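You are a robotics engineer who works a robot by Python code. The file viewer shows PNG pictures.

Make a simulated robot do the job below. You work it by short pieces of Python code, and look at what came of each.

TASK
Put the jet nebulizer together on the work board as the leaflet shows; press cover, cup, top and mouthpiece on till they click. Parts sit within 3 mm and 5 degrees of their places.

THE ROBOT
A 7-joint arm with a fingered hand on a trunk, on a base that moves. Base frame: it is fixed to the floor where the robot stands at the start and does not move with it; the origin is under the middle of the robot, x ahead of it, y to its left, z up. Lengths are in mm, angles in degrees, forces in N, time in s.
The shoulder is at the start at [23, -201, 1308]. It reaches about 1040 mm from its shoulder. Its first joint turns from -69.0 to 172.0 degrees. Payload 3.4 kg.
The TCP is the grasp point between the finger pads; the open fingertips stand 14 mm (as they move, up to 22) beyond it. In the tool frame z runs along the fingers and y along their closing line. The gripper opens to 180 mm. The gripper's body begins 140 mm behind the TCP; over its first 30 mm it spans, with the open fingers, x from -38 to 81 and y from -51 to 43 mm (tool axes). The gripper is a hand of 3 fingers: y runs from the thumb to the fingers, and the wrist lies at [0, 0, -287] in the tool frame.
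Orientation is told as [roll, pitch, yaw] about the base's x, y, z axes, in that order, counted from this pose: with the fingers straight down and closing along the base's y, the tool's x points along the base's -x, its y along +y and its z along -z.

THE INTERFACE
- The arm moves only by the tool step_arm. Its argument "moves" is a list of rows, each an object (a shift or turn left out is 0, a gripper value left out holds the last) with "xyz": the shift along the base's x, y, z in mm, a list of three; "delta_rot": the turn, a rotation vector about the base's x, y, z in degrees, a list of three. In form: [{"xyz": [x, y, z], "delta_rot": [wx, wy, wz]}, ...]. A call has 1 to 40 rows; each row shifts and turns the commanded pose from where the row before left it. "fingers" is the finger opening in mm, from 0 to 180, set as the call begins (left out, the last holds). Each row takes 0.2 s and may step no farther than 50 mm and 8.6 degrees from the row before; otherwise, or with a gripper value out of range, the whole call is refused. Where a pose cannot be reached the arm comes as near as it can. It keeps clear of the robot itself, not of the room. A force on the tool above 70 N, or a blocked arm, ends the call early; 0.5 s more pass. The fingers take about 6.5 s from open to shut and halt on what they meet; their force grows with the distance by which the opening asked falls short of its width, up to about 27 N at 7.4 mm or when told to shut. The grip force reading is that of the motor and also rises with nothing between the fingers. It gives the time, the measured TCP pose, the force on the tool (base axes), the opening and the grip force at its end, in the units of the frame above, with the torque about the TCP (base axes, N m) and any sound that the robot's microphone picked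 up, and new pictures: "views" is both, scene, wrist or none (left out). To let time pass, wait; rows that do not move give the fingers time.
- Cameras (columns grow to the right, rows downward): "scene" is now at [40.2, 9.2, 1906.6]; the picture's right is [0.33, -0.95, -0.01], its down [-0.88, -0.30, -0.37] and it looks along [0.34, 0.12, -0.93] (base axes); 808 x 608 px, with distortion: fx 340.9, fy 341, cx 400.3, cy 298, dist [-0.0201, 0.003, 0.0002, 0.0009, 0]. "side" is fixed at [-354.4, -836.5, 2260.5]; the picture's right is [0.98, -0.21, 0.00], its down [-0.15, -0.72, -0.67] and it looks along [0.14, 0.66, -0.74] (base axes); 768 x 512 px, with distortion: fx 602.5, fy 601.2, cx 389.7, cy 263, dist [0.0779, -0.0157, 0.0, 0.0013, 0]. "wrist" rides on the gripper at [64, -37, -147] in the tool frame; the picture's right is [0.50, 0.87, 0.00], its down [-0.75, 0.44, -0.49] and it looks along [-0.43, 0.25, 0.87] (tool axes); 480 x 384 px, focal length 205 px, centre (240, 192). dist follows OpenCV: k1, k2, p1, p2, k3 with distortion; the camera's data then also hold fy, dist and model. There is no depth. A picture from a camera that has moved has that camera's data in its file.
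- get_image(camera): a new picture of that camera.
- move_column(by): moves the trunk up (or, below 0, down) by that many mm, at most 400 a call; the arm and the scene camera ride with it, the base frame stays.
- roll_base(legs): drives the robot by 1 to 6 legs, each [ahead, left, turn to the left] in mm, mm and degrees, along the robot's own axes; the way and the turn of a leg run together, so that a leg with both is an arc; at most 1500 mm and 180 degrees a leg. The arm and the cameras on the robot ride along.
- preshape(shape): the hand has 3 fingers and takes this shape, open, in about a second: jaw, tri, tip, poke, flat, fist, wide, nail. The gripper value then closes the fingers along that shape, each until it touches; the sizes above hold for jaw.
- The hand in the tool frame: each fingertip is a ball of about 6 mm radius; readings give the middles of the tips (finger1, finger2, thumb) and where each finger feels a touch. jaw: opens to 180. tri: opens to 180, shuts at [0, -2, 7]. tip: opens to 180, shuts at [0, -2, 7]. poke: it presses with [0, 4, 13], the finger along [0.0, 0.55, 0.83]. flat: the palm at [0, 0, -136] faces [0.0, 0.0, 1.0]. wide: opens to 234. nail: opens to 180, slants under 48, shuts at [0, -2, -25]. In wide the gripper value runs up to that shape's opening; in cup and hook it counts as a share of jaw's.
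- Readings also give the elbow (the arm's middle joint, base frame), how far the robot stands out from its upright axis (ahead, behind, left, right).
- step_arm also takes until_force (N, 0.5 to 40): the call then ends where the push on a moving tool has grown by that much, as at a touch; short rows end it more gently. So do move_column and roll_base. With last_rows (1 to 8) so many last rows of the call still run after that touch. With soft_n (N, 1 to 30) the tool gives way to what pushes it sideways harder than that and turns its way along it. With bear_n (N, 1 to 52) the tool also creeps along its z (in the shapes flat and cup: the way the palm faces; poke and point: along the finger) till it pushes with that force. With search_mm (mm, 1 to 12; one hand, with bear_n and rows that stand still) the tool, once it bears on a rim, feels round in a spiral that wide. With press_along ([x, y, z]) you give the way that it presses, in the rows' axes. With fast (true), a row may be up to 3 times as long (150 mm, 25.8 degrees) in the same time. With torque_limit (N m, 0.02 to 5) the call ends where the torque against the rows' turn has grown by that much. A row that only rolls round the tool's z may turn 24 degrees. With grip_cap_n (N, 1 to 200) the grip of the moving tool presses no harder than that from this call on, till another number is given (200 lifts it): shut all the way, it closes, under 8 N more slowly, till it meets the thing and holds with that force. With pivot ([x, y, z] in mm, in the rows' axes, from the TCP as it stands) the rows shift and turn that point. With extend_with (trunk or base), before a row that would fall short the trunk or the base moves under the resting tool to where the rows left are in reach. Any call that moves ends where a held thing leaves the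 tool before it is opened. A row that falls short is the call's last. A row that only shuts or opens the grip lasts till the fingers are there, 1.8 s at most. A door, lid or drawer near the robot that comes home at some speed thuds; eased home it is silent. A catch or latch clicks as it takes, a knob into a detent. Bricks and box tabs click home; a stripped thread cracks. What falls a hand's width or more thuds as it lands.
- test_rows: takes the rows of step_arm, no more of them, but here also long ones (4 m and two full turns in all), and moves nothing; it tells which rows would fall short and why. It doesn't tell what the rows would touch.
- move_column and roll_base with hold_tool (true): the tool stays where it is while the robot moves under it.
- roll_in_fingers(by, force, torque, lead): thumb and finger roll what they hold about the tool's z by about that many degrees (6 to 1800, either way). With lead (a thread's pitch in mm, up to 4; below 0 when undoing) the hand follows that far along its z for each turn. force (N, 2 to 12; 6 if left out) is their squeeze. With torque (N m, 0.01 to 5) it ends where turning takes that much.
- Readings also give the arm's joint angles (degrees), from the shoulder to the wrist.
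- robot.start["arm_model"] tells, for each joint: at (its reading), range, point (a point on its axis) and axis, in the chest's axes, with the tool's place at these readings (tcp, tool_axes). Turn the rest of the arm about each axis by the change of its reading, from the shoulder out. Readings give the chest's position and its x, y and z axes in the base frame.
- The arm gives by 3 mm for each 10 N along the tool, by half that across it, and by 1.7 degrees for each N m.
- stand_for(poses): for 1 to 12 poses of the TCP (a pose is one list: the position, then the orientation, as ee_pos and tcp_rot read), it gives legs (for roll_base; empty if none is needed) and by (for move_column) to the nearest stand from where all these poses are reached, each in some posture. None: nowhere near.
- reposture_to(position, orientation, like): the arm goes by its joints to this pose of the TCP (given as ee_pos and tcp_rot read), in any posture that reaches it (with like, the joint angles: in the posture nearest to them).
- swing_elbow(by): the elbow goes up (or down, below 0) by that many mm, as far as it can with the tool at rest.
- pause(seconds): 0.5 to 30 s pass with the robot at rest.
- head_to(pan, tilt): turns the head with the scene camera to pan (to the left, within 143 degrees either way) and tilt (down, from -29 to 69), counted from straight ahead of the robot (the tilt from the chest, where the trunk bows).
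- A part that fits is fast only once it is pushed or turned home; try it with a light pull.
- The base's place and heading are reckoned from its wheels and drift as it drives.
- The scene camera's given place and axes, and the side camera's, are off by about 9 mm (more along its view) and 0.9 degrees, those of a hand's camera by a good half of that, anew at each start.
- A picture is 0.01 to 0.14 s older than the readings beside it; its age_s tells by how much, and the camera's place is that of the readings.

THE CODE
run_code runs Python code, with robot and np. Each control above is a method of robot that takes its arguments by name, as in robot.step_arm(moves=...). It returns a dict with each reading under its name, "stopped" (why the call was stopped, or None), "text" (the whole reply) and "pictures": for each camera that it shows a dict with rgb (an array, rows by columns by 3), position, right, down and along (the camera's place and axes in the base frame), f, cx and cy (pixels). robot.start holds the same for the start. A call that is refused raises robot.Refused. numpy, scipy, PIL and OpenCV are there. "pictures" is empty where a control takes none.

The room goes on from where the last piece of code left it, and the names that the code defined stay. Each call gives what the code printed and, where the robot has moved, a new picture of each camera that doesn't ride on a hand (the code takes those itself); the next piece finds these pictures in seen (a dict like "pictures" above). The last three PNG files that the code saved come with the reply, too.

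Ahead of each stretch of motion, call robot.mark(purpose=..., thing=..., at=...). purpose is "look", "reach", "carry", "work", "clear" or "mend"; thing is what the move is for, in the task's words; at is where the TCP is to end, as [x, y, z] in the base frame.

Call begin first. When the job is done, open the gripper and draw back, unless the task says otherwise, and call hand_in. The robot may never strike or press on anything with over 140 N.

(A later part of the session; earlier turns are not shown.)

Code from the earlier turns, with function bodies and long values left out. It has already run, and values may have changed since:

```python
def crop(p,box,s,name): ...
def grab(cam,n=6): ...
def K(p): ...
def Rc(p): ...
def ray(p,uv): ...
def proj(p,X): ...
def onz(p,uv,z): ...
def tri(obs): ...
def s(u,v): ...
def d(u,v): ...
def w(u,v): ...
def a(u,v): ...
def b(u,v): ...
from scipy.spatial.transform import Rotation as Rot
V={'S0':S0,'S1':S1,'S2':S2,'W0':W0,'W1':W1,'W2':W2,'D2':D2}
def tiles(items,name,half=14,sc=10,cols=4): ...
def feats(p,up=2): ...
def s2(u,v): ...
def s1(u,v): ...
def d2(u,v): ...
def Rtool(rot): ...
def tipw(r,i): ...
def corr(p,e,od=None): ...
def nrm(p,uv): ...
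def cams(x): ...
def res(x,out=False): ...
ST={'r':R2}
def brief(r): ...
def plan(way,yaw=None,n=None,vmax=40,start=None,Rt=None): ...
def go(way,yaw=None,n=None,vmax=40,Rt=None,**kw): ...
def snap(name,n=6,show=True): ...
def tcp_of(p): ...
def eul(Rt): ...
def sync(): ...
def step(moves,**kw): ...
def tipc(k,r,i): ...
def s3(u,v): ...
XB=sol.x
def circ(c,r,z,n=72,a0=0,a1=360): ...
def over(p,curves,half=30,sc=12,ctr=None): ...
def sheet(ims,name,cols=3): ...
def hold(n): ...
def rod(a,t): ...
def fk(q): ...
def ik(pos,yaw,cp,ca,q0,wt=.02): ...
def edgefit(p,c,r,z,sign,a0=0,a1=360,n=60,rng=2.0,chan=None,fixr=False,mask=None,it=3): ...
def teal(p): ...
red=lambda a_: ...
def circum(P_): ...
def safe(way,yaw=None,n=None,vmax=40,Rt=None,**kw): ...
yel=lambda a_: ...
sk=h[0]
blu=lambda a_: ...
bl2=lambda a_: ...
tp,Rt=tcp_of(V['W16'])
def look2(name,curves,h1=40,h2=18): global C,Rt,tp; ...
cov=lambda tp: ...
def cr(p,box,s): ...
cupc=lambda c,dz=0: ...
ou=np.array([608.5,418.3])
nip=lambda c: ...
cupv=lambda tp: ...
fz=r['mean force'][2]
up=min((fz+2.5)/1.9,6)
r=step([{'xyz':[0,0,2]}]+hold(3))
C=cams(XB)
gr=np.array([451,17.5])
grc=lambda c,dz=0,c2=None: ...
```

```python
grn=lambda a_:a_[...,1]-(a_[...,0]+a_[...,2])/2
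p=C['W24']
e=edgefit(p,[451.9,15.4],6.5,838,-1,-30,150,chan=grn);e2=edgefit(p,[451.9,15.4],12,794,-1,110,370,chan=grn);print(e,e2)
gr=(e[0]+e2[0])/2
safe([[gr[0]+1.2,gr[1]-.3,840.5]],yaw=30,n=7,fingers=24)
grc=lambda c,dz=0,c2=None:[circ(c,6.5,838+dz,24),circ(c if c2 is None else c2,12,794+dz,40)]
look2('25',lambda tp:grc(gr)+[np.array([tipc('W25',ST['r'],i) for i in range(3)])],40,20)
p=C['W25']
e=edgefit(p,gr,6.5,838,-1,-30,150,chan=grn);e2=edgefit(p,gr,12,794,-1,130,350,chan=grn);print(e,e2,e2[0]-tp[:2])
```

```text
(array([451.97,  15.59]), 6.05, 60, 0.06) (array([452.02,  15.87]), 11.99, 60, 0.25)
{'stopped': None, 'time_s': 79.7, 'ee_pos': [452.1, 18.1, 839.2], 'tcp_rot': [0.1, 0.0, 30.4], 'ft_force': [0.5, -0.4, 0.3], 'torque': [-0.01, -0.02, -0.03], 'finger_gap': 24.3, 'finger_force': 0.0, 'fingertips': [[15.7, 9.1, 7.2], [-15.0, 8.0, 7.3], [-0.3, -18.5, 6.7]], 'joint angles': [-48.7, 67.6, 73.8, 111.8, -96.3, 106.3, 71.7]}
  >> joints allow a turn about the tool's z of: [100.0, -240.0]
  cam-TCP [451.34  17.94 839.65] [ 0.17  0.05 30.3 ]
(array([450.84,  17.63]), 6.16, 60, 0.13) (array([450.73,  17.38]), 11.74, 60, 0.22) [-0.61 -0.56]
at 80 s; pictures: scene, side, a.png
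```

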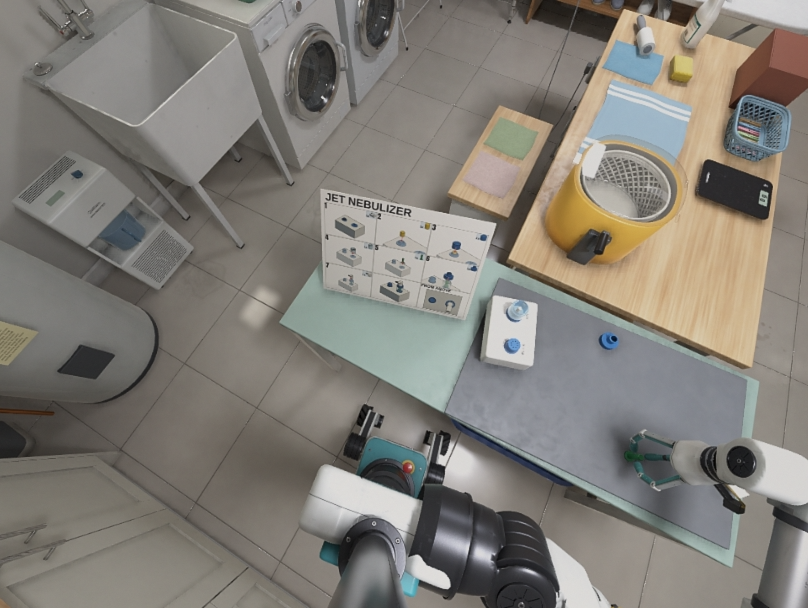

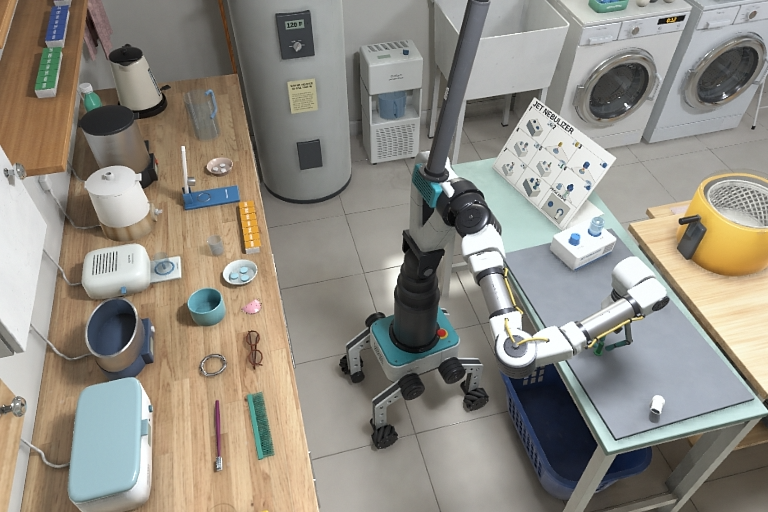

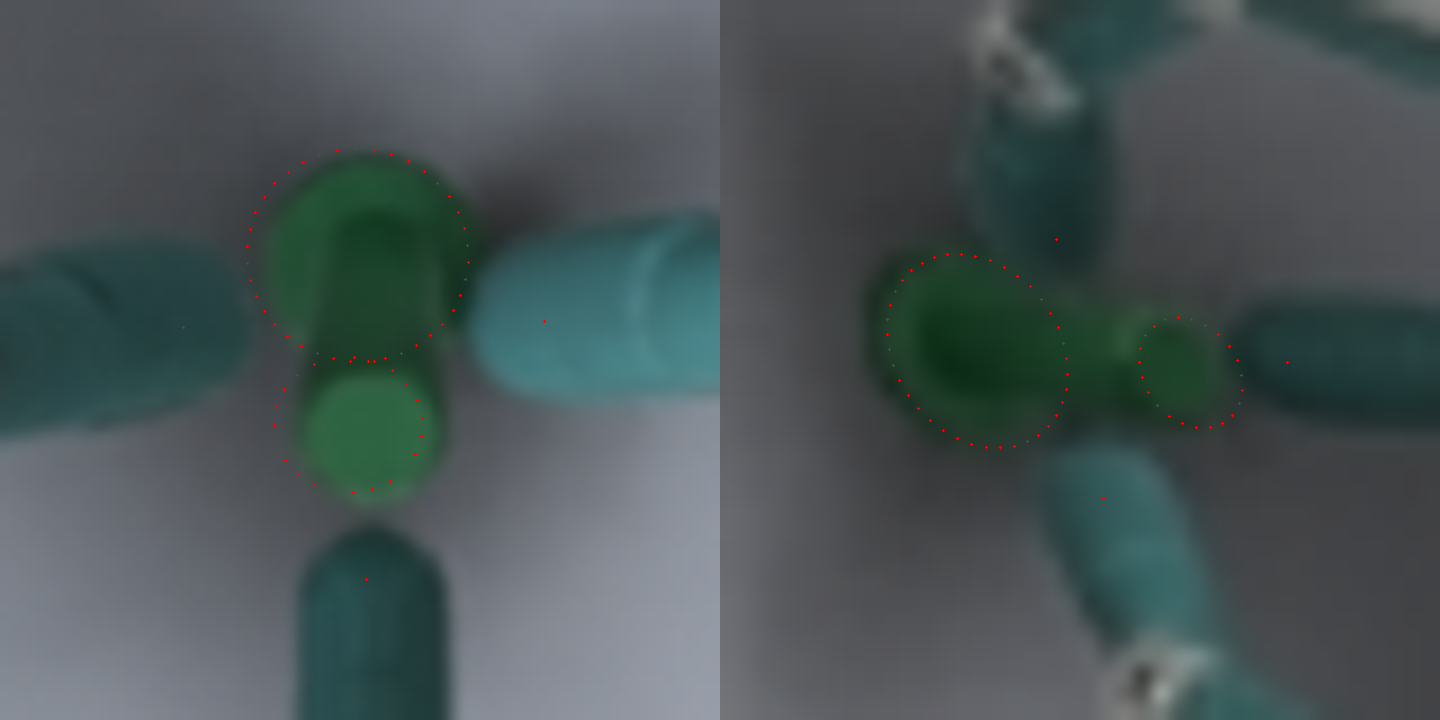

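```python
step([{'xyz':[.6,-.6,.3]}]+hold(4),fingers=0,grip_cap_n=7)
TO=[ST['r']['touch']];print(TO);cc,rr=circum(TO[0]);print(cc,rr)
look2('26',lambda tp:grc(tp[:2]+(Rt@np.r_[cc,0])[:2]),40,20)
p=C['W26'];ax=tp[:2]+(Rt@np.r_[cc,0])[:2]
e=edgefit(p,ax,6.5,838,-1,-30,150,chan=grn);e2=edgefit(p,ax,11.8,794,-1,170,310,chan=grn,fixr=True);print(e,e2,ax);zg=tp[2]
```

```text
{'stopped': None, 'time_s': 81.7, 'ee_pos': [452.0, 15.9, 840.4], 'tcp_rot': [0.1, 0.0, 30.4], 'ft_force': [0.4, 0.8, -0.4], 'torque': [0.0, -0.01, 0.01], 'finger_gap': 10.6, 'finger_force': 7.2, 'fingertips': [[9.8, 6.0, 6.7], [-9.2, 6.0, 6.6], [0.5, -10.9, 5.5]], 'joint angles': [-48.7, 67.7, 73.9, 111.6, -96.3, 106.4, 71.6]}
  >> mean force: [-0.04, -0.1, -0.1]
  >> touch: [[5.8, 4.0, 7.0], [-5.1, 4.3, 6.9], [0.3, -5.8, 6.3]]
  >> joints allow a turn about the tool's z of: [100.0, -240.0]
  cam-TCP [452.21  16.64 841.27] [ 0.15  0.02 30.32]
[[[5.8, 4.0, 7.0], [-5.1, 4.3, 6.9], [0.3, -5.8, 6.3]]]
[0.25 0.67] 6.469236562180435
(array([452.41,  18.51]), 6.34, 60, 0.14) (array([452.92,  15.58]), 11.8, 60, 0.14) [451.65  17.09]
at 82 s; pictures: scene, side, a.png
```

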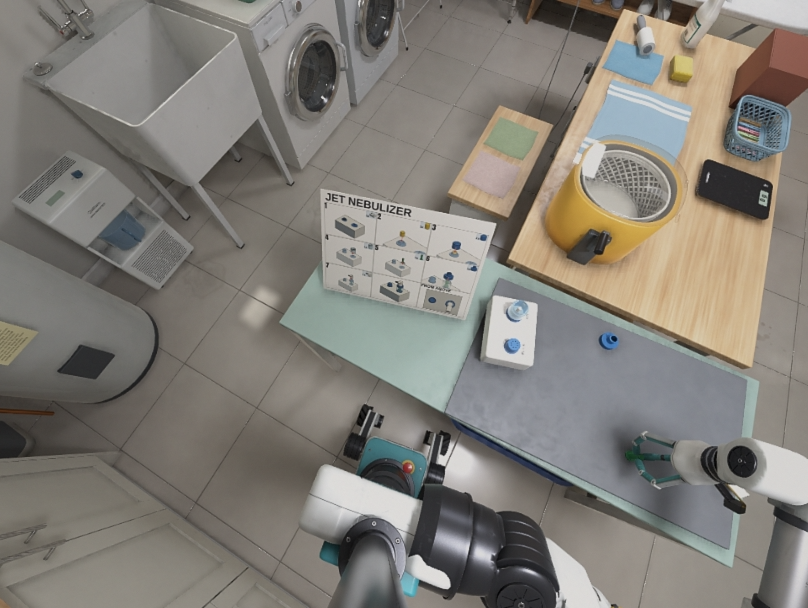

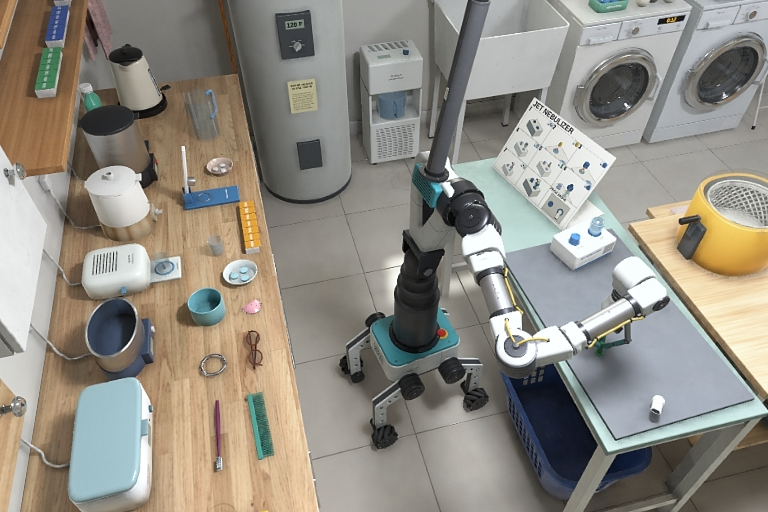

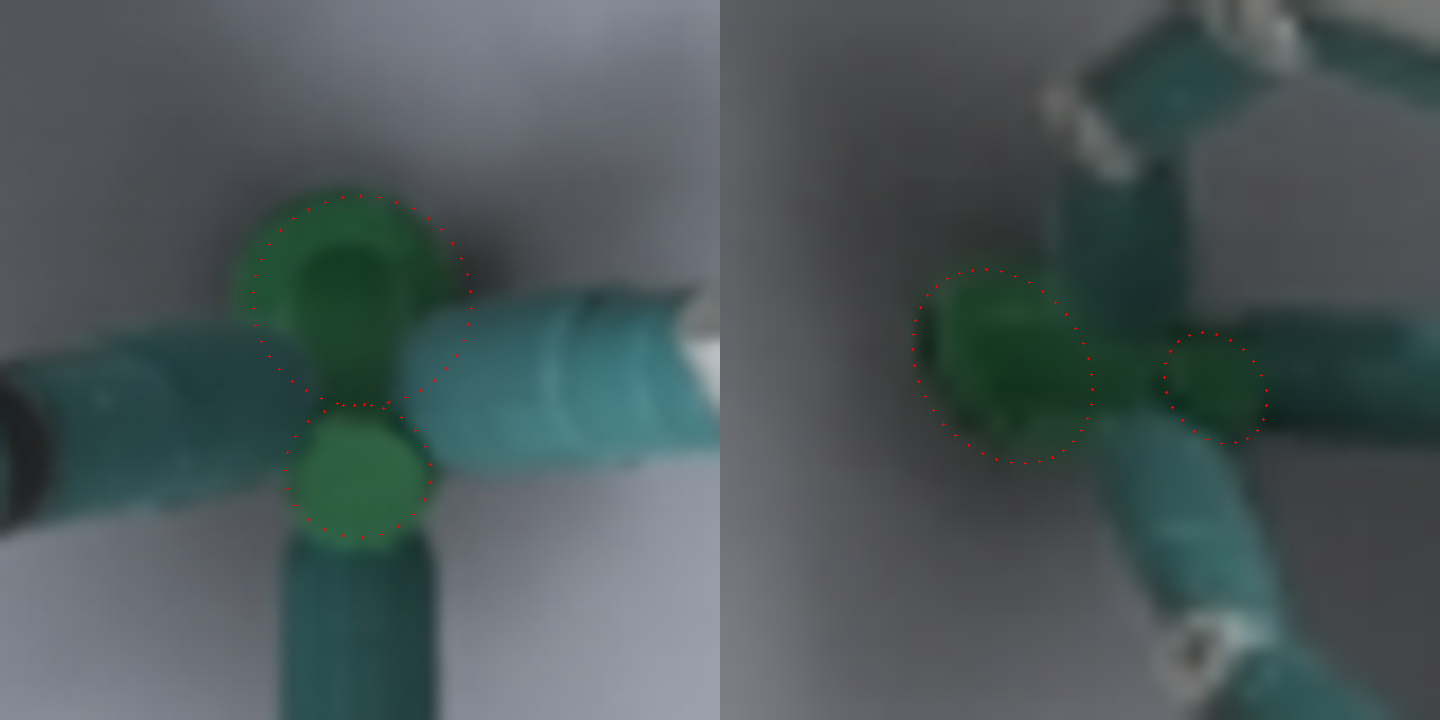

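```python
robot.mark(purpose="carry",thing="green insert",at=[609,417.5,932])
Rg=Rot.from_rotvec(np.radians([3.5,.6,0])).as_matrix()@Rtool([0,0,30])
safe([[452,17,900],[570,320,1015],[609,417.5,1015],[609,417.5,990]],Rt=Rg,n=22)
TO.append(ST['r']['touch']);cc,rr=circum(np.mean(TO,0));print(cc,rr)
look2('27',lambda tp:grc(tp[:2]+(Rt@np.r_[cc,6.5])[:2],tp[2]-840.4)+cupc(ou,77.4)+[circ(ou,22,869)],40,24)
crop(V['W27'],(0,0,480,384),2.5,'w.png')
```

```text
{'stopped': None, 'time_s': 86.6, 'ee_pos': [610.6, 416.5, 988.6], 'tcp_rot': [2.9, -1.1, 30.3], 'ft_force': [0.1, -0.1, 0.8], 'torque': [0.0, 0.02, 0.0], 'finger_gap': 9.6, 'finger_force': 7.3, 'fingertips': [[9.8, 6.0, 6.7], [-9.2, 6.0, 6.6], [-0.5, -10.1, 7.1]], 'joint angles': [-47.5, 133.0, 69.6, 93.7, -66.3, 90.7, 115.1]}
  >> touch: [[5.8, 3.4, 5.9], [-4.4, 3.9, 6.8], [0.1, -6.4, 6.6]]
  >> joints allow a turn about the tool's z of: [60.0, -290.0]
  cam-TCP [610.45 415.71 988.42] [ 2.93 -1.01 30.17]
[0.39 0.29] 6.395215734807438
at 87 s; pictures: scene, side, a.png, w.png
```

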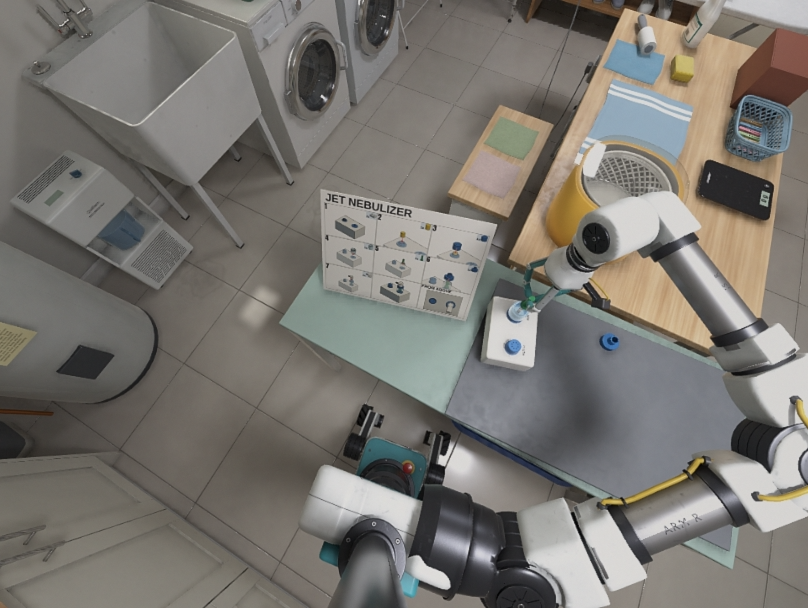

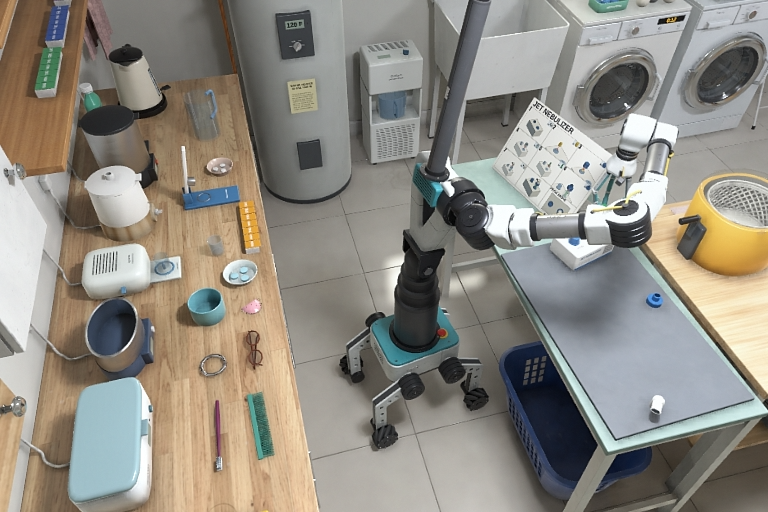

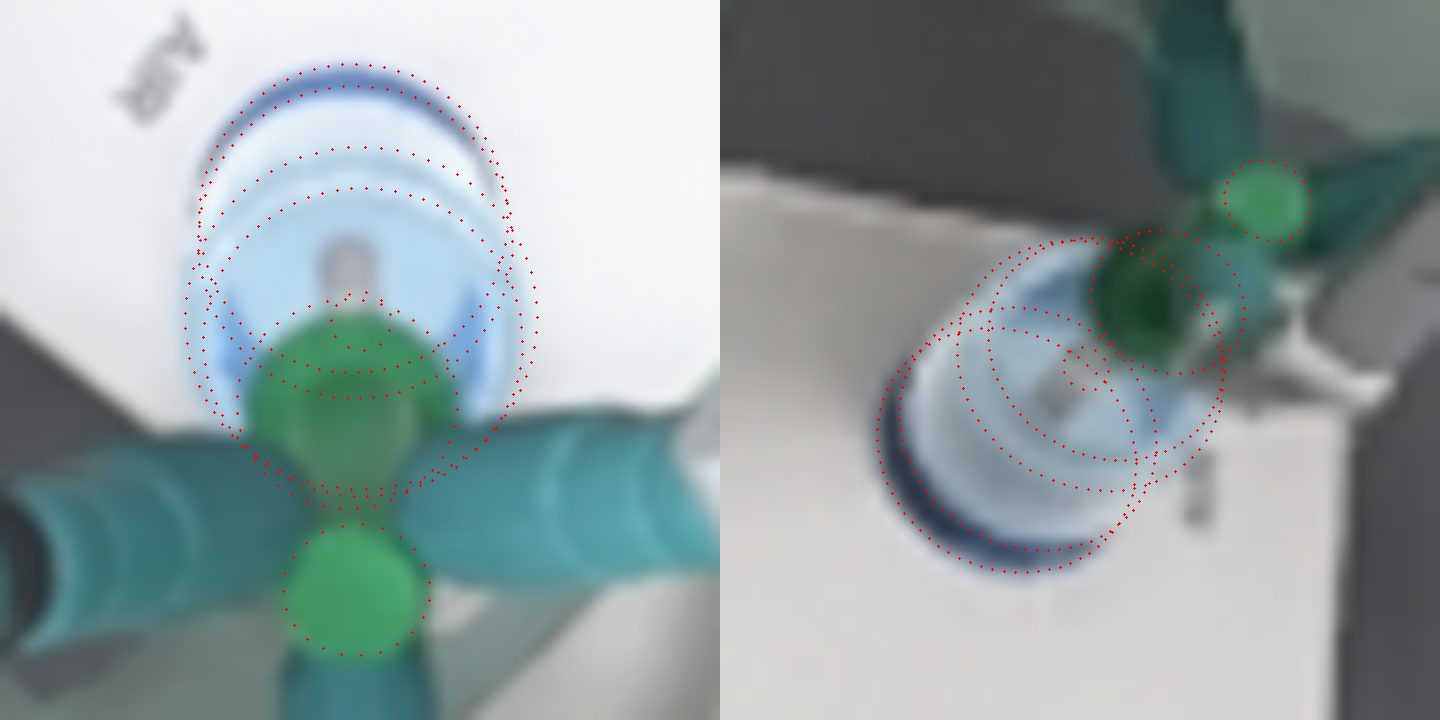

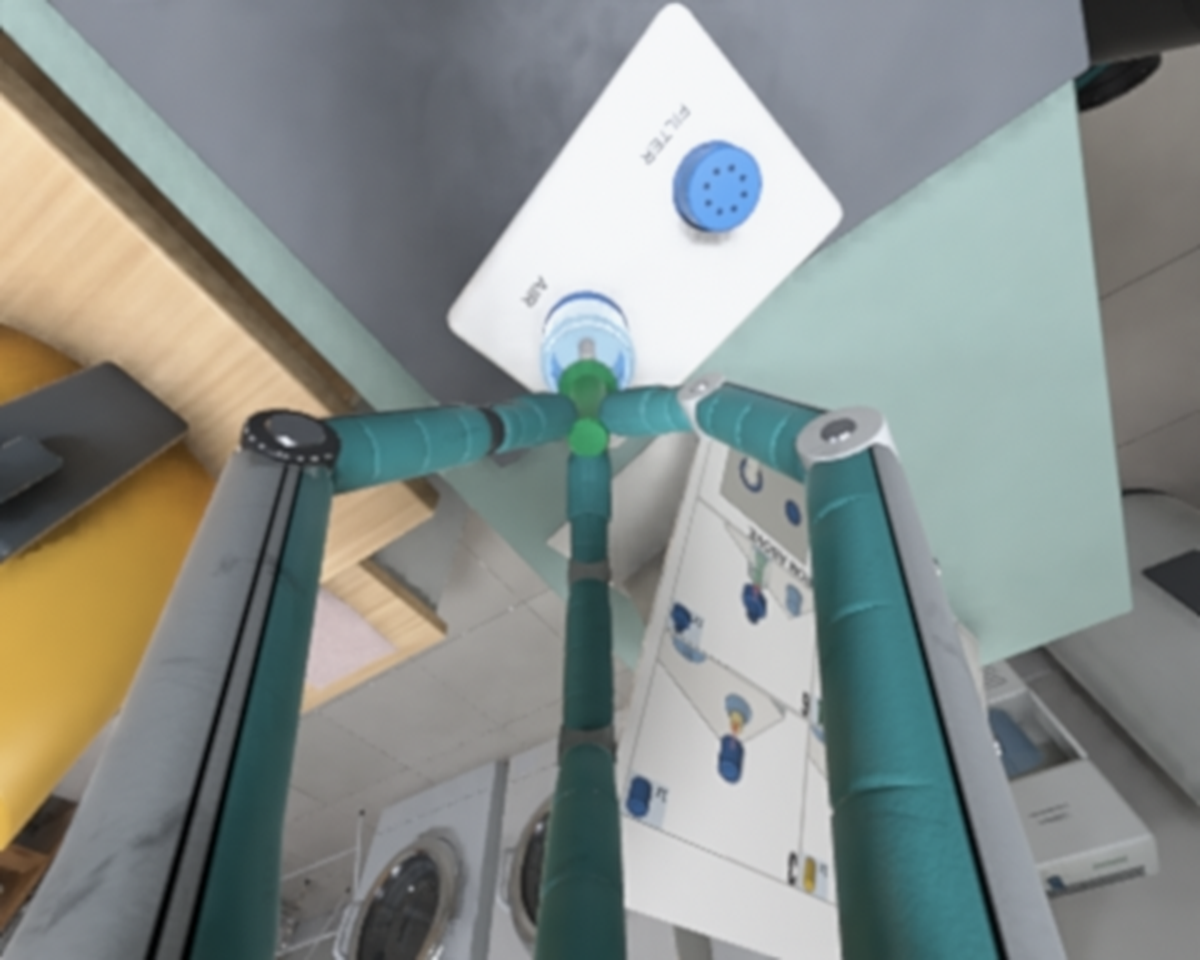

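```python
p=C['W27'];ax=tp[:2]+(Rt@np.r_[cc,6.5])[:2];dz=tp[2]-840.4
print('ax',ax,'top',edgefit(p,ax,6.5,838+dz,-1,0,360,chan=lambda a_:a_[...,1]-a_[...,2]))
fl=edgefit(p,ax,12,793+dz,1,160,320,chan=blu);print('flange',fl,edgefit(p,ax,12,793+dz,1,160,320,chan=blu,fixr=True))
dd=edgefit(p,ou,22,869,1,185,295,chan=red,fixr=True,rng=2);print('disc',dd)
nz=edgefit(p,ou+[.5,.5],3.8,885,1,160,320,chan=lambda a_:a_[...,2]-a_[...,0],rng=2);print('nozzle foot',nz)
p=C['W23']
print('W23 disc',edgefit(p,ou,22,869,1,185,295,chan=red,fixr=True,rng=2),'foot',edgefit(p,ou+[.5,.5],3.8,885,1,160,320,chan=lambda a_:a_[...,2]-a_[...,0],rng=2),'tip',edgefit(p,ou+[.5,.8],3.8,912,-1,0,360,chan=red,rng=2))
for k in ['W21','W27']:
    print(k,'cover',edgefit(C[k],sk,15.2,893,1,60,260,chan=red,rng=3))
```

```text
ax [609.9  416.11] top (array([610.39, 416.45]), 6.61, 60, 0.26)
flange (array([610.2 , 417.58]), 11.71, 60, 0.14) (array([610.39, 417.9 ]), 12.0, 60, 0.15)
disc (array([609.76, 418.25]), 22.0, 60, 0.1)
nozzle foot (array([609.88, 418.43]), 3.64, 60, 0.07)
W23 disc (array([609.53, 419.41]), 22.0, 60, 0.12) foot (array([609.63, 419.73]), 3.79, 60, 0.11) tip (array([609.46, 419.5 ]), 3.81, 60, 0.16)
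W21 cover (array([525.96, 389.85]), 15.44, 60, 0.29)
W27 cover (array([527.45, 389.24]), 15.84, 60, 0.44)
at 87 s; pictures: none, as the robot has not moved
```

```python
u=np.diff(3*np.linspace(0,1,6)**2-2*np.linspace(0,1,6)**3)
step([{'xyz':(k*np.array([-.45,1.6,-23.5])).tolist(),'delta_rot':[-1.2*k,0,0]} for k in u])
TO.append(ST['r']['touch']);cc,rr=circum(np.mean(TO,0))
gv=lambda tp:grc(tp[:2]+(Rt@np.r_[cc,6.5])[:2],tp[2]-840.4)+[circ(ou,22,869)]
look2('28',gv,40,24)
def gmeas(k):
    p=C[k];ax=tp[:2]+(Rt@np.r_[cc,6.5])[:2];dz=tp[2]-840.4
    print('ax',ax,'top',edgefit(p,ax,6.5,838+dz,-1,0,360,chan=lambda a_:a_[...,1]-a_[...,2]))
    fl=edgefit(p,ax,11.8,793+dz,1,160,320,chan=blu,fixr=True,rng=3);print('flange',fl)
    dd=edgefit(p,ou,22,869,1,185,295,chan=red,fixr=True,rng=2.5);print('disc',dd,'need',dd[0]-fl[0]);return dd[0]-fl[0]
dl=gmeas('W28')
```

```text
{'stopped': None, 'time_s': 88.0, 'ee_pos': [609.9, 419.3, 965.2], 'tcp_rot': [2.0, -0.6, 30.2], 'ft_force': [0.4, 0.5, 0.0], 'torque': [0.0, 0.03, -0.01], 'finger_gap': 9.6, 'finger_force': 7.1, 'fingertips': [[9.8, 6.0, 6.7], [-9.2, 6.0, 6.6], [-0.5, -10.1, 7.1]], 'joint angles': [-49.8, 133.4, 69.5, 95.0, -68.4, 89.3, 116.4]}
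  >> touch: [[6.2, 2.7, 6.9], [-5.1, 3.7, 6.9], [0.2, -6.2, 7.3]]
  >> joints allow a turn about the tool's z of: [60.0, -290.0]
  cam-TCP [609.45 419.52 964.73] [ 2.04 -0.56 30.24]
ax [608.96 419.8 ] top (array([609.44, 420.17]), 6.57, 60, 0.21)
flange (array([609.35, 420.77]), 11.8, 60, 0.48)
disc (array([609.8 , 419.49]), 22.0, 60, 0.1) need [ 0.46 -1.28]
at 88 s; pictures: scene, side, a.png
```

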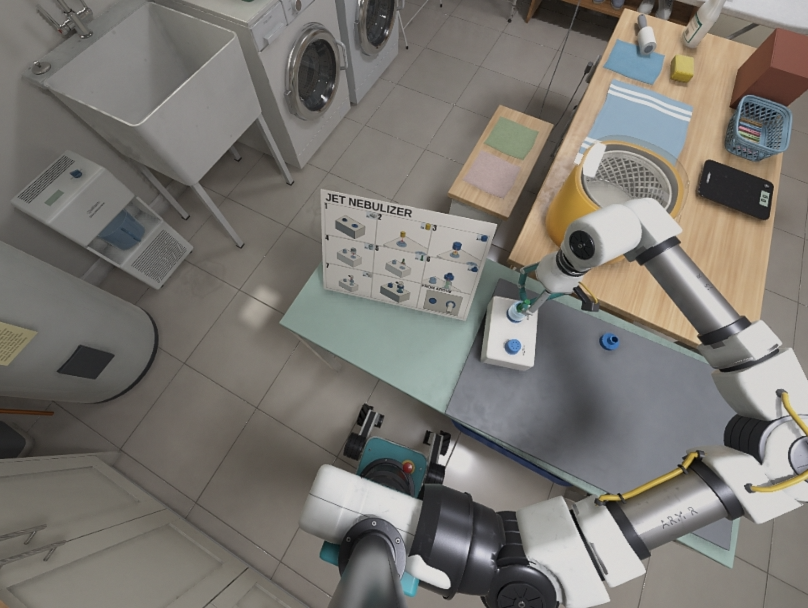

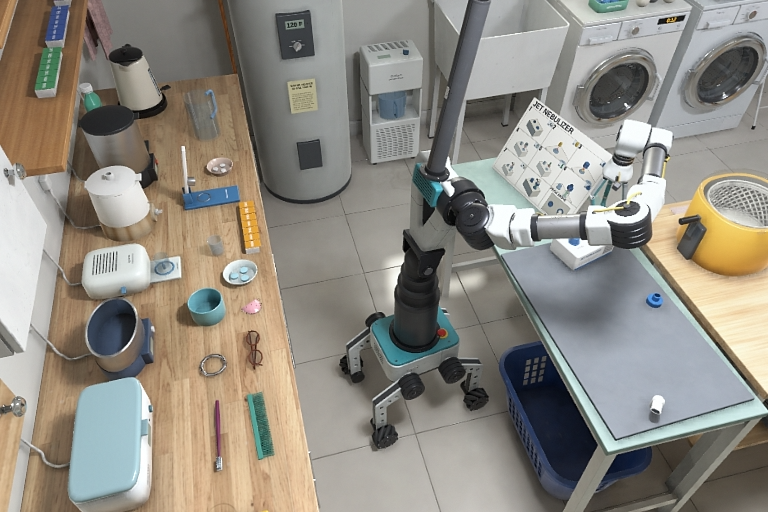

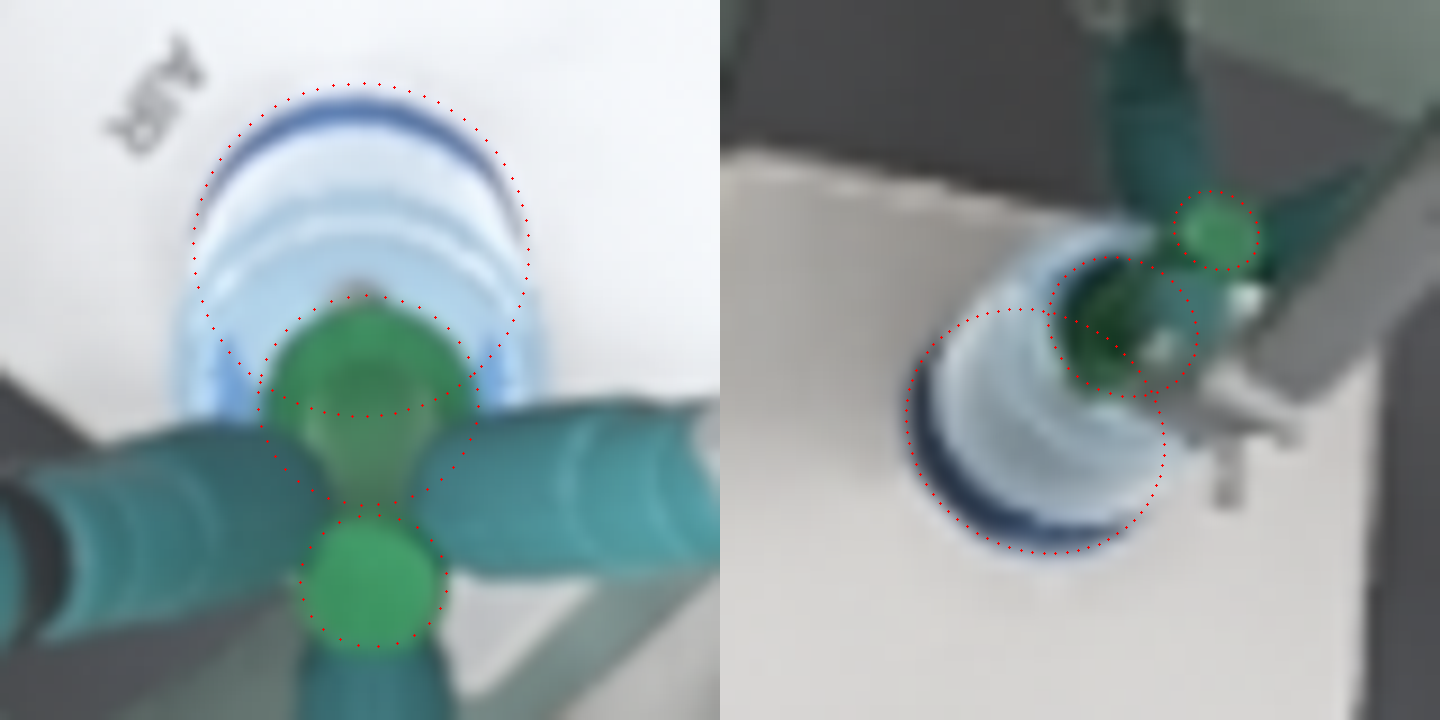

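```python
step([{'xyz':[.4,-1.05,-1]},{'xyz':[0,0,-1.5]}]+[{'xyz':[0,0,-2]}]*4,until_force=3)
look2('29',gv,40,24);dl=gmeas('W29')
```

```text
{'stopped': None, 'time_s': 89.7, 'ee_pos': [610.5, 418.5, 955.8], 'tcp_rot': [2.0, -0.6, 30.2], 'ft_force': [-0.3, -0.8, -0.4], 'torque': [0.02, -0.02, 0.03], 'finger_gap': 9.6, 'finger_force': 6.9, 'fingertips': [[9.8, 6.0, 6.7], [-9.2, 6.0, 6.6], [-0.5, -10.1, 7.1]], 'joint angles': [-50.3, 133.1, 68.9, 95.4, -68.8, 88.3, 116.4]}
  >> touch: [[5.7, 2.6, 7.0], [-4.7, 3.6, 7.3], [0.0, -6.6, 7.3]]
  >> joints allow a turn about the tool's z of: [60.0, -290.0]
  cam-TCP [608.53 417.52 954.78] [ 2.06 -0.5  30.12]
ax [608.03 417.81] top (array([608.46, 418.26]), 6.53, 60, 0.27)
flange (array([608.33, 418.75]), 11.8, 60, 0.15)
disc (array([608.09, 418.29]), 22.0, 60, 0.11) need [-0.25 -0.46]
at 90 s; pictures: scene, side, a.png
```

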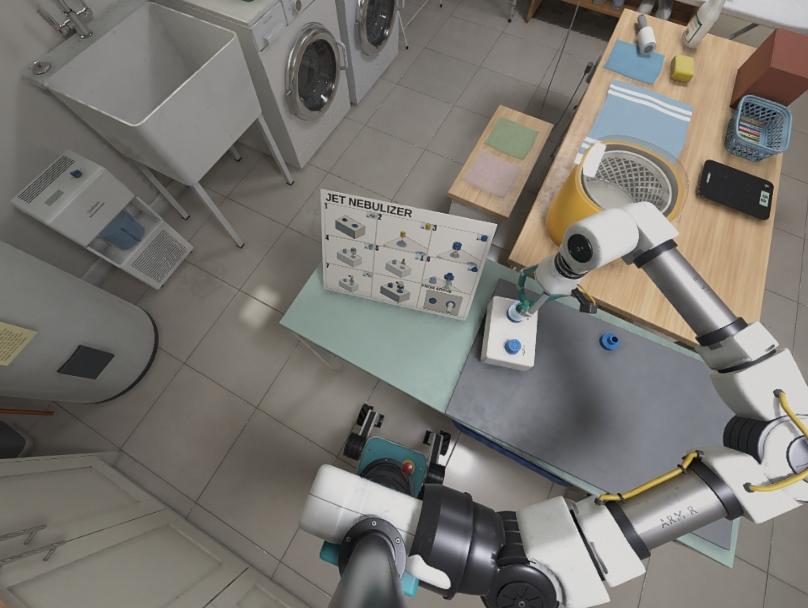

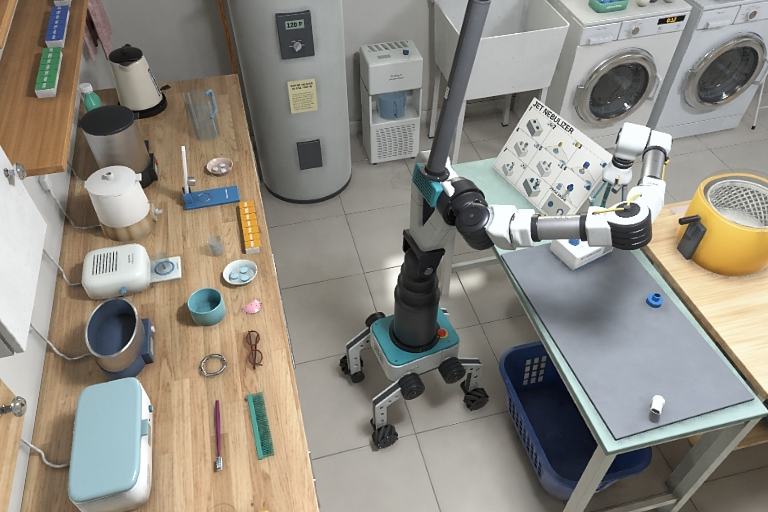

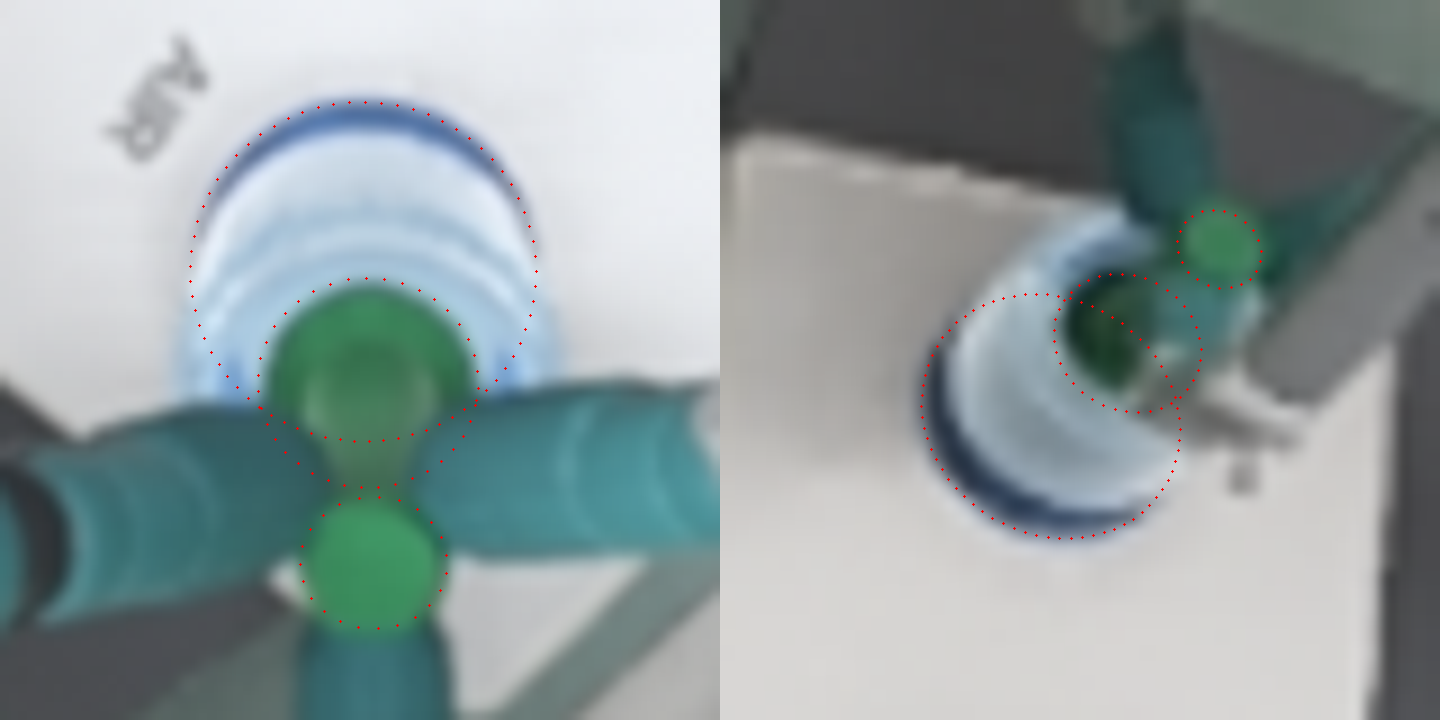

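```python
step([{'xyz':[-.15,-.2,-3]},{'xyz':[0,0,-4]},{'xyz':[0,0,-4]},{'xyz':[0,0,-4]},{'xyz':[0,0,-3]}]+[{'xyz':[0,0,-1.3]}]*6,until_force=3)
look2('30',gv,40,24);dl=gmeas('W30')
```

```text
{'stopped': "stopped in row 11: the force on the tool changed by as much as was asked; the commanded pose now lies on the row's line, as far along as the tool got", 'time_s': 92.5, 'ee_pos': [609.7, 417.6, 931.7], 'tcp_rot': [2.0, -0.6, 30.2], 'ft_force': [0.6, 1.3, 1.4], 'torque': [0.01, -0.02, -0.01], 'finger_gap': 9.8, 'finger_force': 6.6, 'fingertips': [[9.3, 6.3, 7.2], [-9.2, 6.0, 6.6], [-0.5, -10.1, 7.1]], 'joint angles': [-49.3, 133.3, 64.4, 96.7, -68.6, 84.2, 116.2]}
  >> touch: [[6.6, 4.2, 6.7], [-6.7, 3.9, 6.9], [-0.7, -6.0, 7.2]]
  >> joints allow a turn about the tool's z of: [70.0, -290.0]
  >> stopped in row 11: the force on the tool changed by as much as was asked; the commanded pose now lies on the row's line, as far along as the tool got
  cam-TCP [609.16 418.92 933.66] [ 1.99 -0.62 30.14]
ax [608.68 419.21] top (array([609.17, 419.81]), 6.62, 60, 0.24)
flange (array([608.67, 420.24]), 11.8, 38, 1.01)
disc (array([609.4 , 420.07]), 22.0, 60, 0.16) need [ 0.74 -0.17]
at 93 s; pictures: scene, side, a.png
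```

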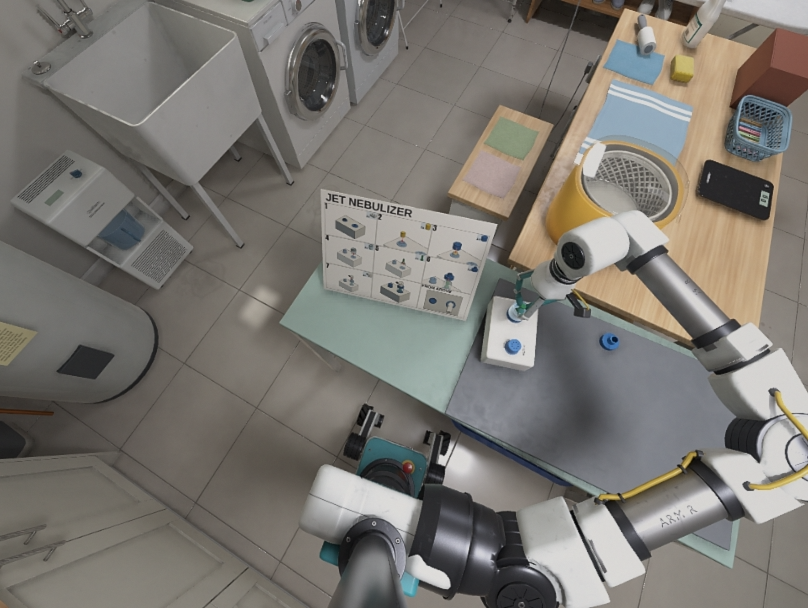

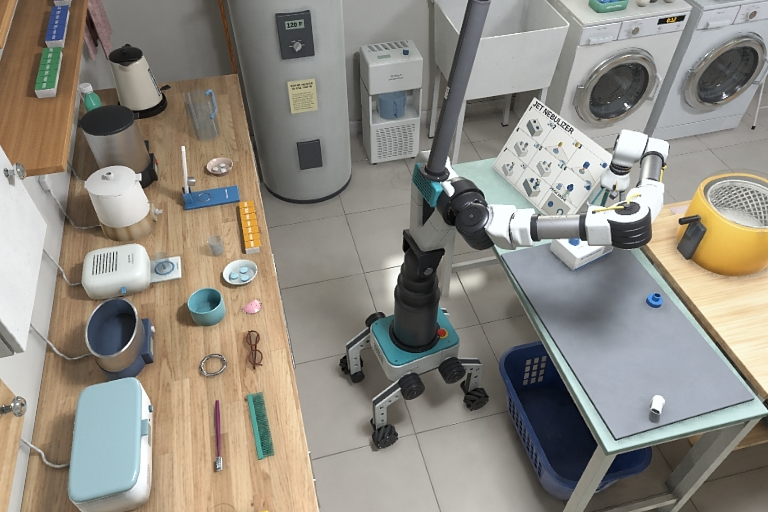

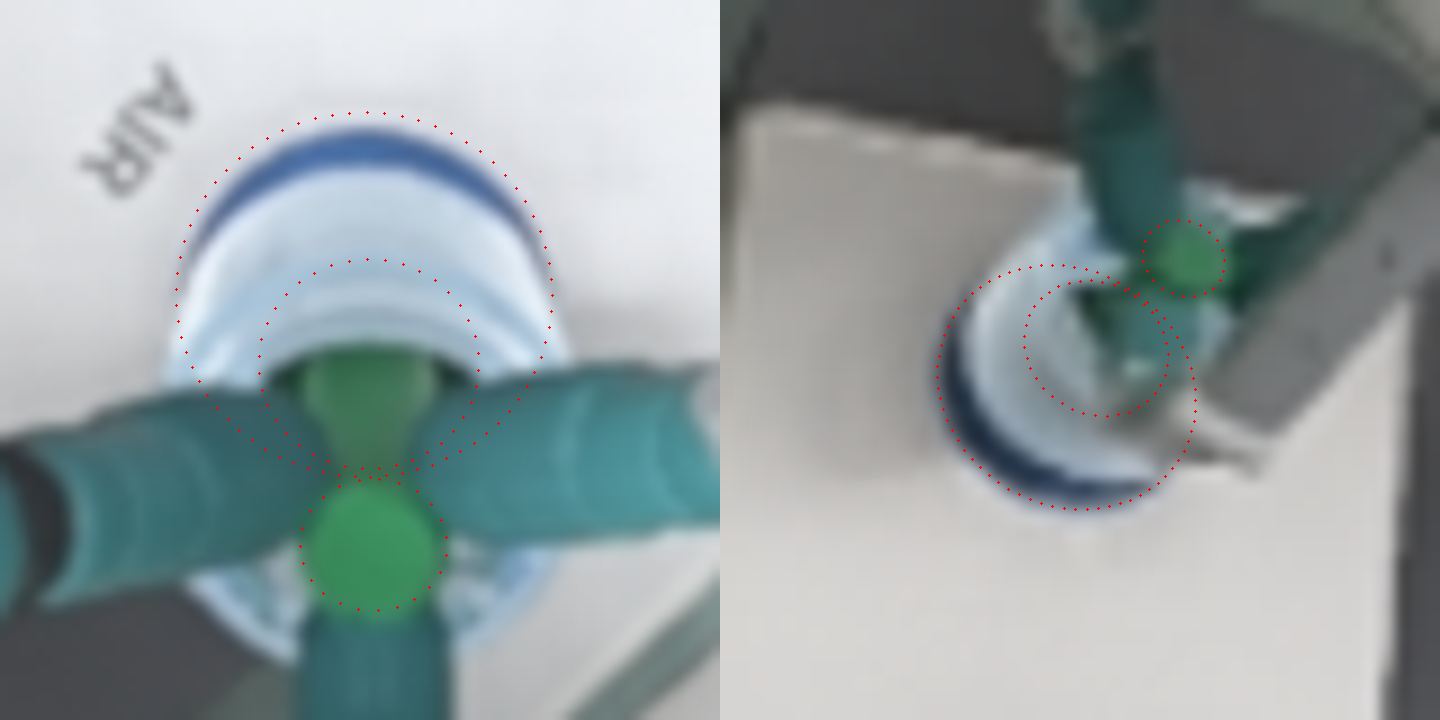

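```python
robot.mark(purpose="clear",thing="green insert",at=[609,418,980])
step([{'xyz':[0,0,.3]},{'xyz':[0,0,.5]},{'xyz':[0,0,1]}],fingers=22)
safe([[609,418,982]],yaw=30,n=5,fingers=42)
look2('31',lambda tp:[circ(ou,22,869),circ(ou,19,920.4),circ(ou,6.5,930,24)],40,24)
p=C['W31']
print(edgefit(p,ou,22,869,1,185,295,chan=red,fixr=True,rng=2.5))
for z in [927,930,933]:
    print(z,edgefit(p,ou+[.5,.8],6.5,z,-1,0,360,chan=lambda a_:a_[...,1],rng=2),edgefit(C['S31'],ou,6.5,z,-1,0,360,chan=lambda a_:a_[...,1]-a_[...,2],rng=3))
```

```text
{'stopped': None, 'time_s': 94.6, 'ee_pos': [609.4, 417.3, 934.6], 'tcp_rot': [2.0, -0.6, 30.2], 'ft_force': [0.5, 1.0, 1.9], 'torque': [-0.02, 0.03, 0.05], 'finger_gap': 22.7, 'finger_force': 0.1, 'fingertips': [[15.4, 8.8, 7.3], [-16.4, 9.7, 8.1], [-0.6, -18.0, 6.9]], 'joint angles': [-49.1, 133.3, 64.4, 96.8, -68.4, 84.4, 116.1]}
  >> touch: [[15.8, 7.3, 15.7], -, -]
  >> joints allow a turn about the tool's z of: [70.0, -290.0]
  cam-TCP [609.62 418.91 934.39] [ 2.02 -0.63 30.16]
{'stopped': None, 'time_s': 96.2, 'ee_pos': [609.6, 417.2, 982.3], 'tcp_rot': [0.0, -0.2, 29.9], 'ft_force': [0.0, -0.7, -0.2], 'torque': [-0.01, 0.0, 0.04], 'finger_gap': 41.1, 'finger_force': 0.1, 'fingertips': [[24.8, 14.7, 7.3], [-23.7, 12.7, 7.4], [0.1, -27.3, 7.5]], 'joint angles': [-45.3, 135.2, 65.8, 94.3, -66.4, 89.7, 116.3]}
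  >> joints allow a turn about the tool's z of: [60.0, -290.0]
  cam-TCP [608.52 417.19 980.71] [ 0.19 -0.25 29.99]
(array([609.25, 419.19]), 22.0, 60, 0.09)
927 (array([609.47, 420.13]), 5.29, 60, 0.32) (array([611.04, 418.51]), 5.94, 60, 0.74)
930 (array([608.89, 419.21]), 5.21, 60, 0.32) (array([609.47, 418.97]), 5.92, 60, 0.66)
933 (array([608.31, 418.3 ]), 5.14, 60, 0.31) (array([607.99, 419.36]), 5.87, 60, 0.66)
at 96 s; pictures: scene, side, a.png
```

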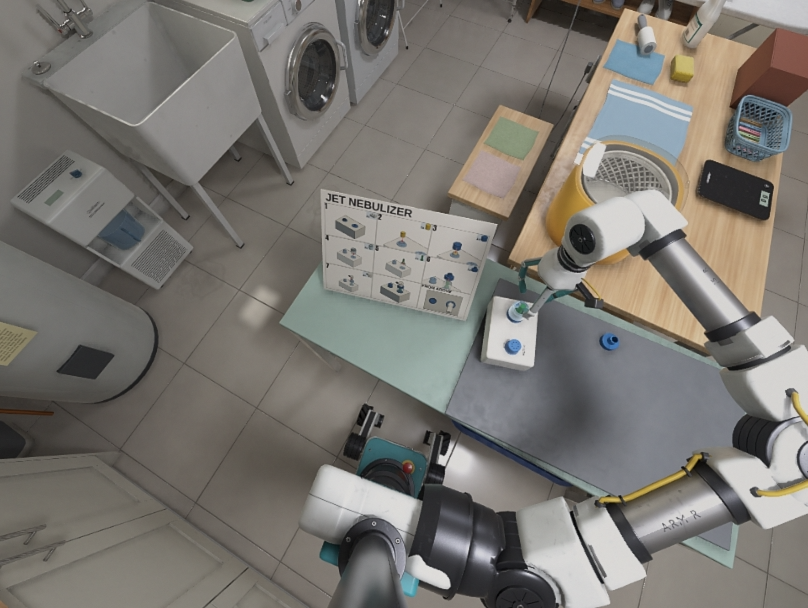

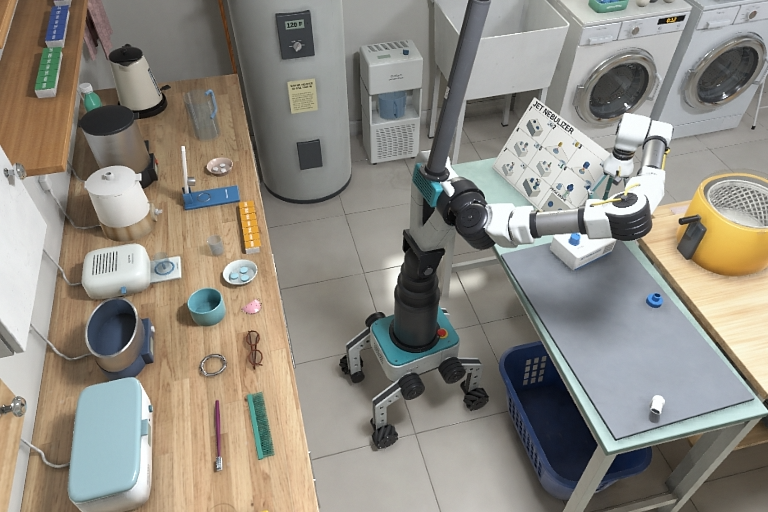

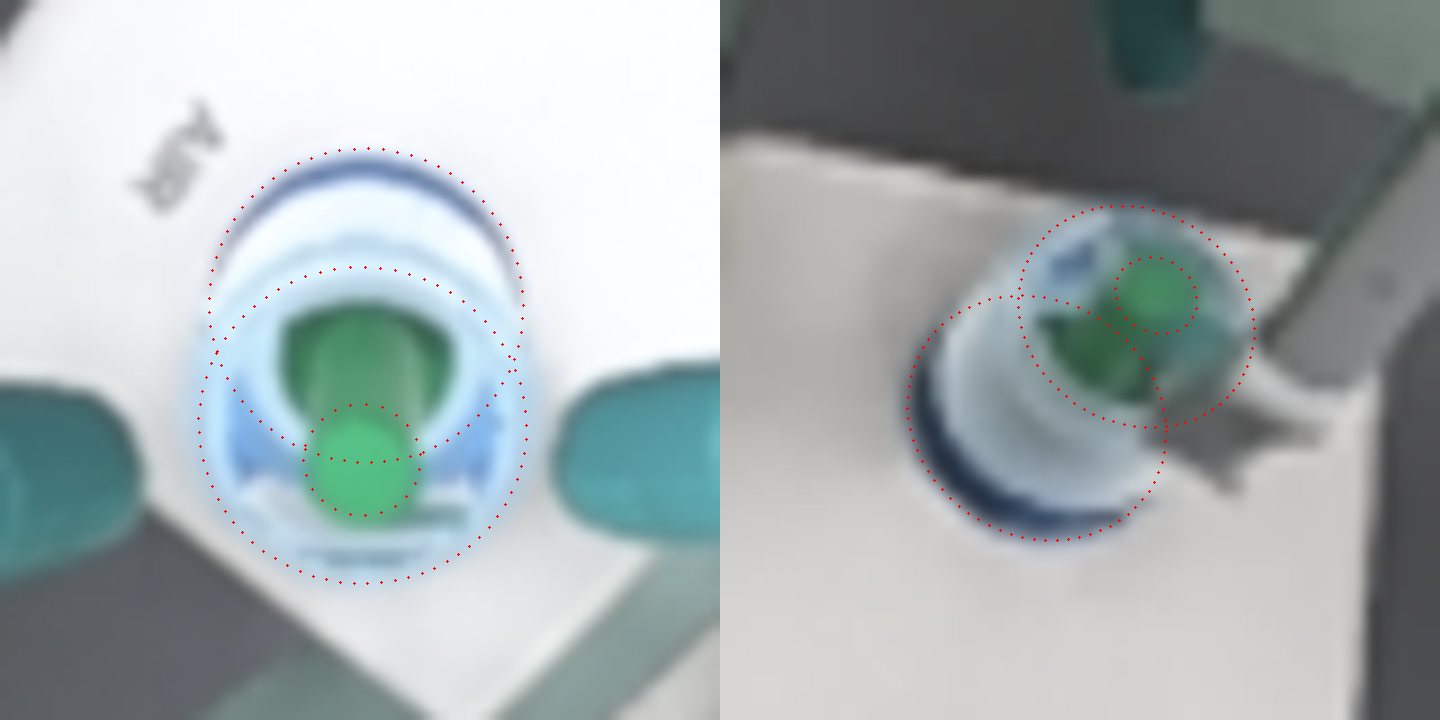

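```python
robot.mark(purpose="reach",thing="top",at=[701.5,157.5,823])
safe([[690,190,965],[701.5,157.5,875]],yaw=30,n=13)
tq=np.array([701,157.5]);topc=lambda c,dz=0:[circ(c,7.7,824+dz,24),circ(c,11,824+dz,30),circ(c,22,805+dz),circ(c,22,792+dz)]
look2('32',lambda tp:topc(tq),36,18)
crop(V['W32'],(0,0,480,384),2.5,'w.png')
p=C['W32']
print(edgefit(p,tq,7.7,824,1,chan=blu,rng=3),edgefit(p,tq,22,805,-1,chan=bl2,rng=3))
```

```text
{'stopped': None, 'time_s': 99.4, 'ee_pos': [702.4, 157.4, 877.1], 'tcp_rot': [-0.1, 0.3, 30.0], 'ft_force': [-0.2, 1.2, -0.9], 'torque': [0.02, -0.02, 0.01], 'finger_gap': 41.1, 'finger_force': 0.0, 'fingertips': [[24.8, 14.7, 7.3], [-23.7, 12.7, 7.4], [0.1, -27.3, 7.5]], 'joint angles': [-49.2, 115.9, 54.4, 77.5, -76.2, 86.0, 80.9]}
  >> joints allow a turn about the tool's z of: [90.0, -250.0]
  cam-TCP [703.19 157.6  877.31] [-0.16  0.35 29.94]
(array([702.03, 157.47]), 7.97, 60, 0.04) (array([701.75, 157.17]), 22.97, 60, 0.26)
at 99 s; pictures: scene, side, a.png, w.png
```

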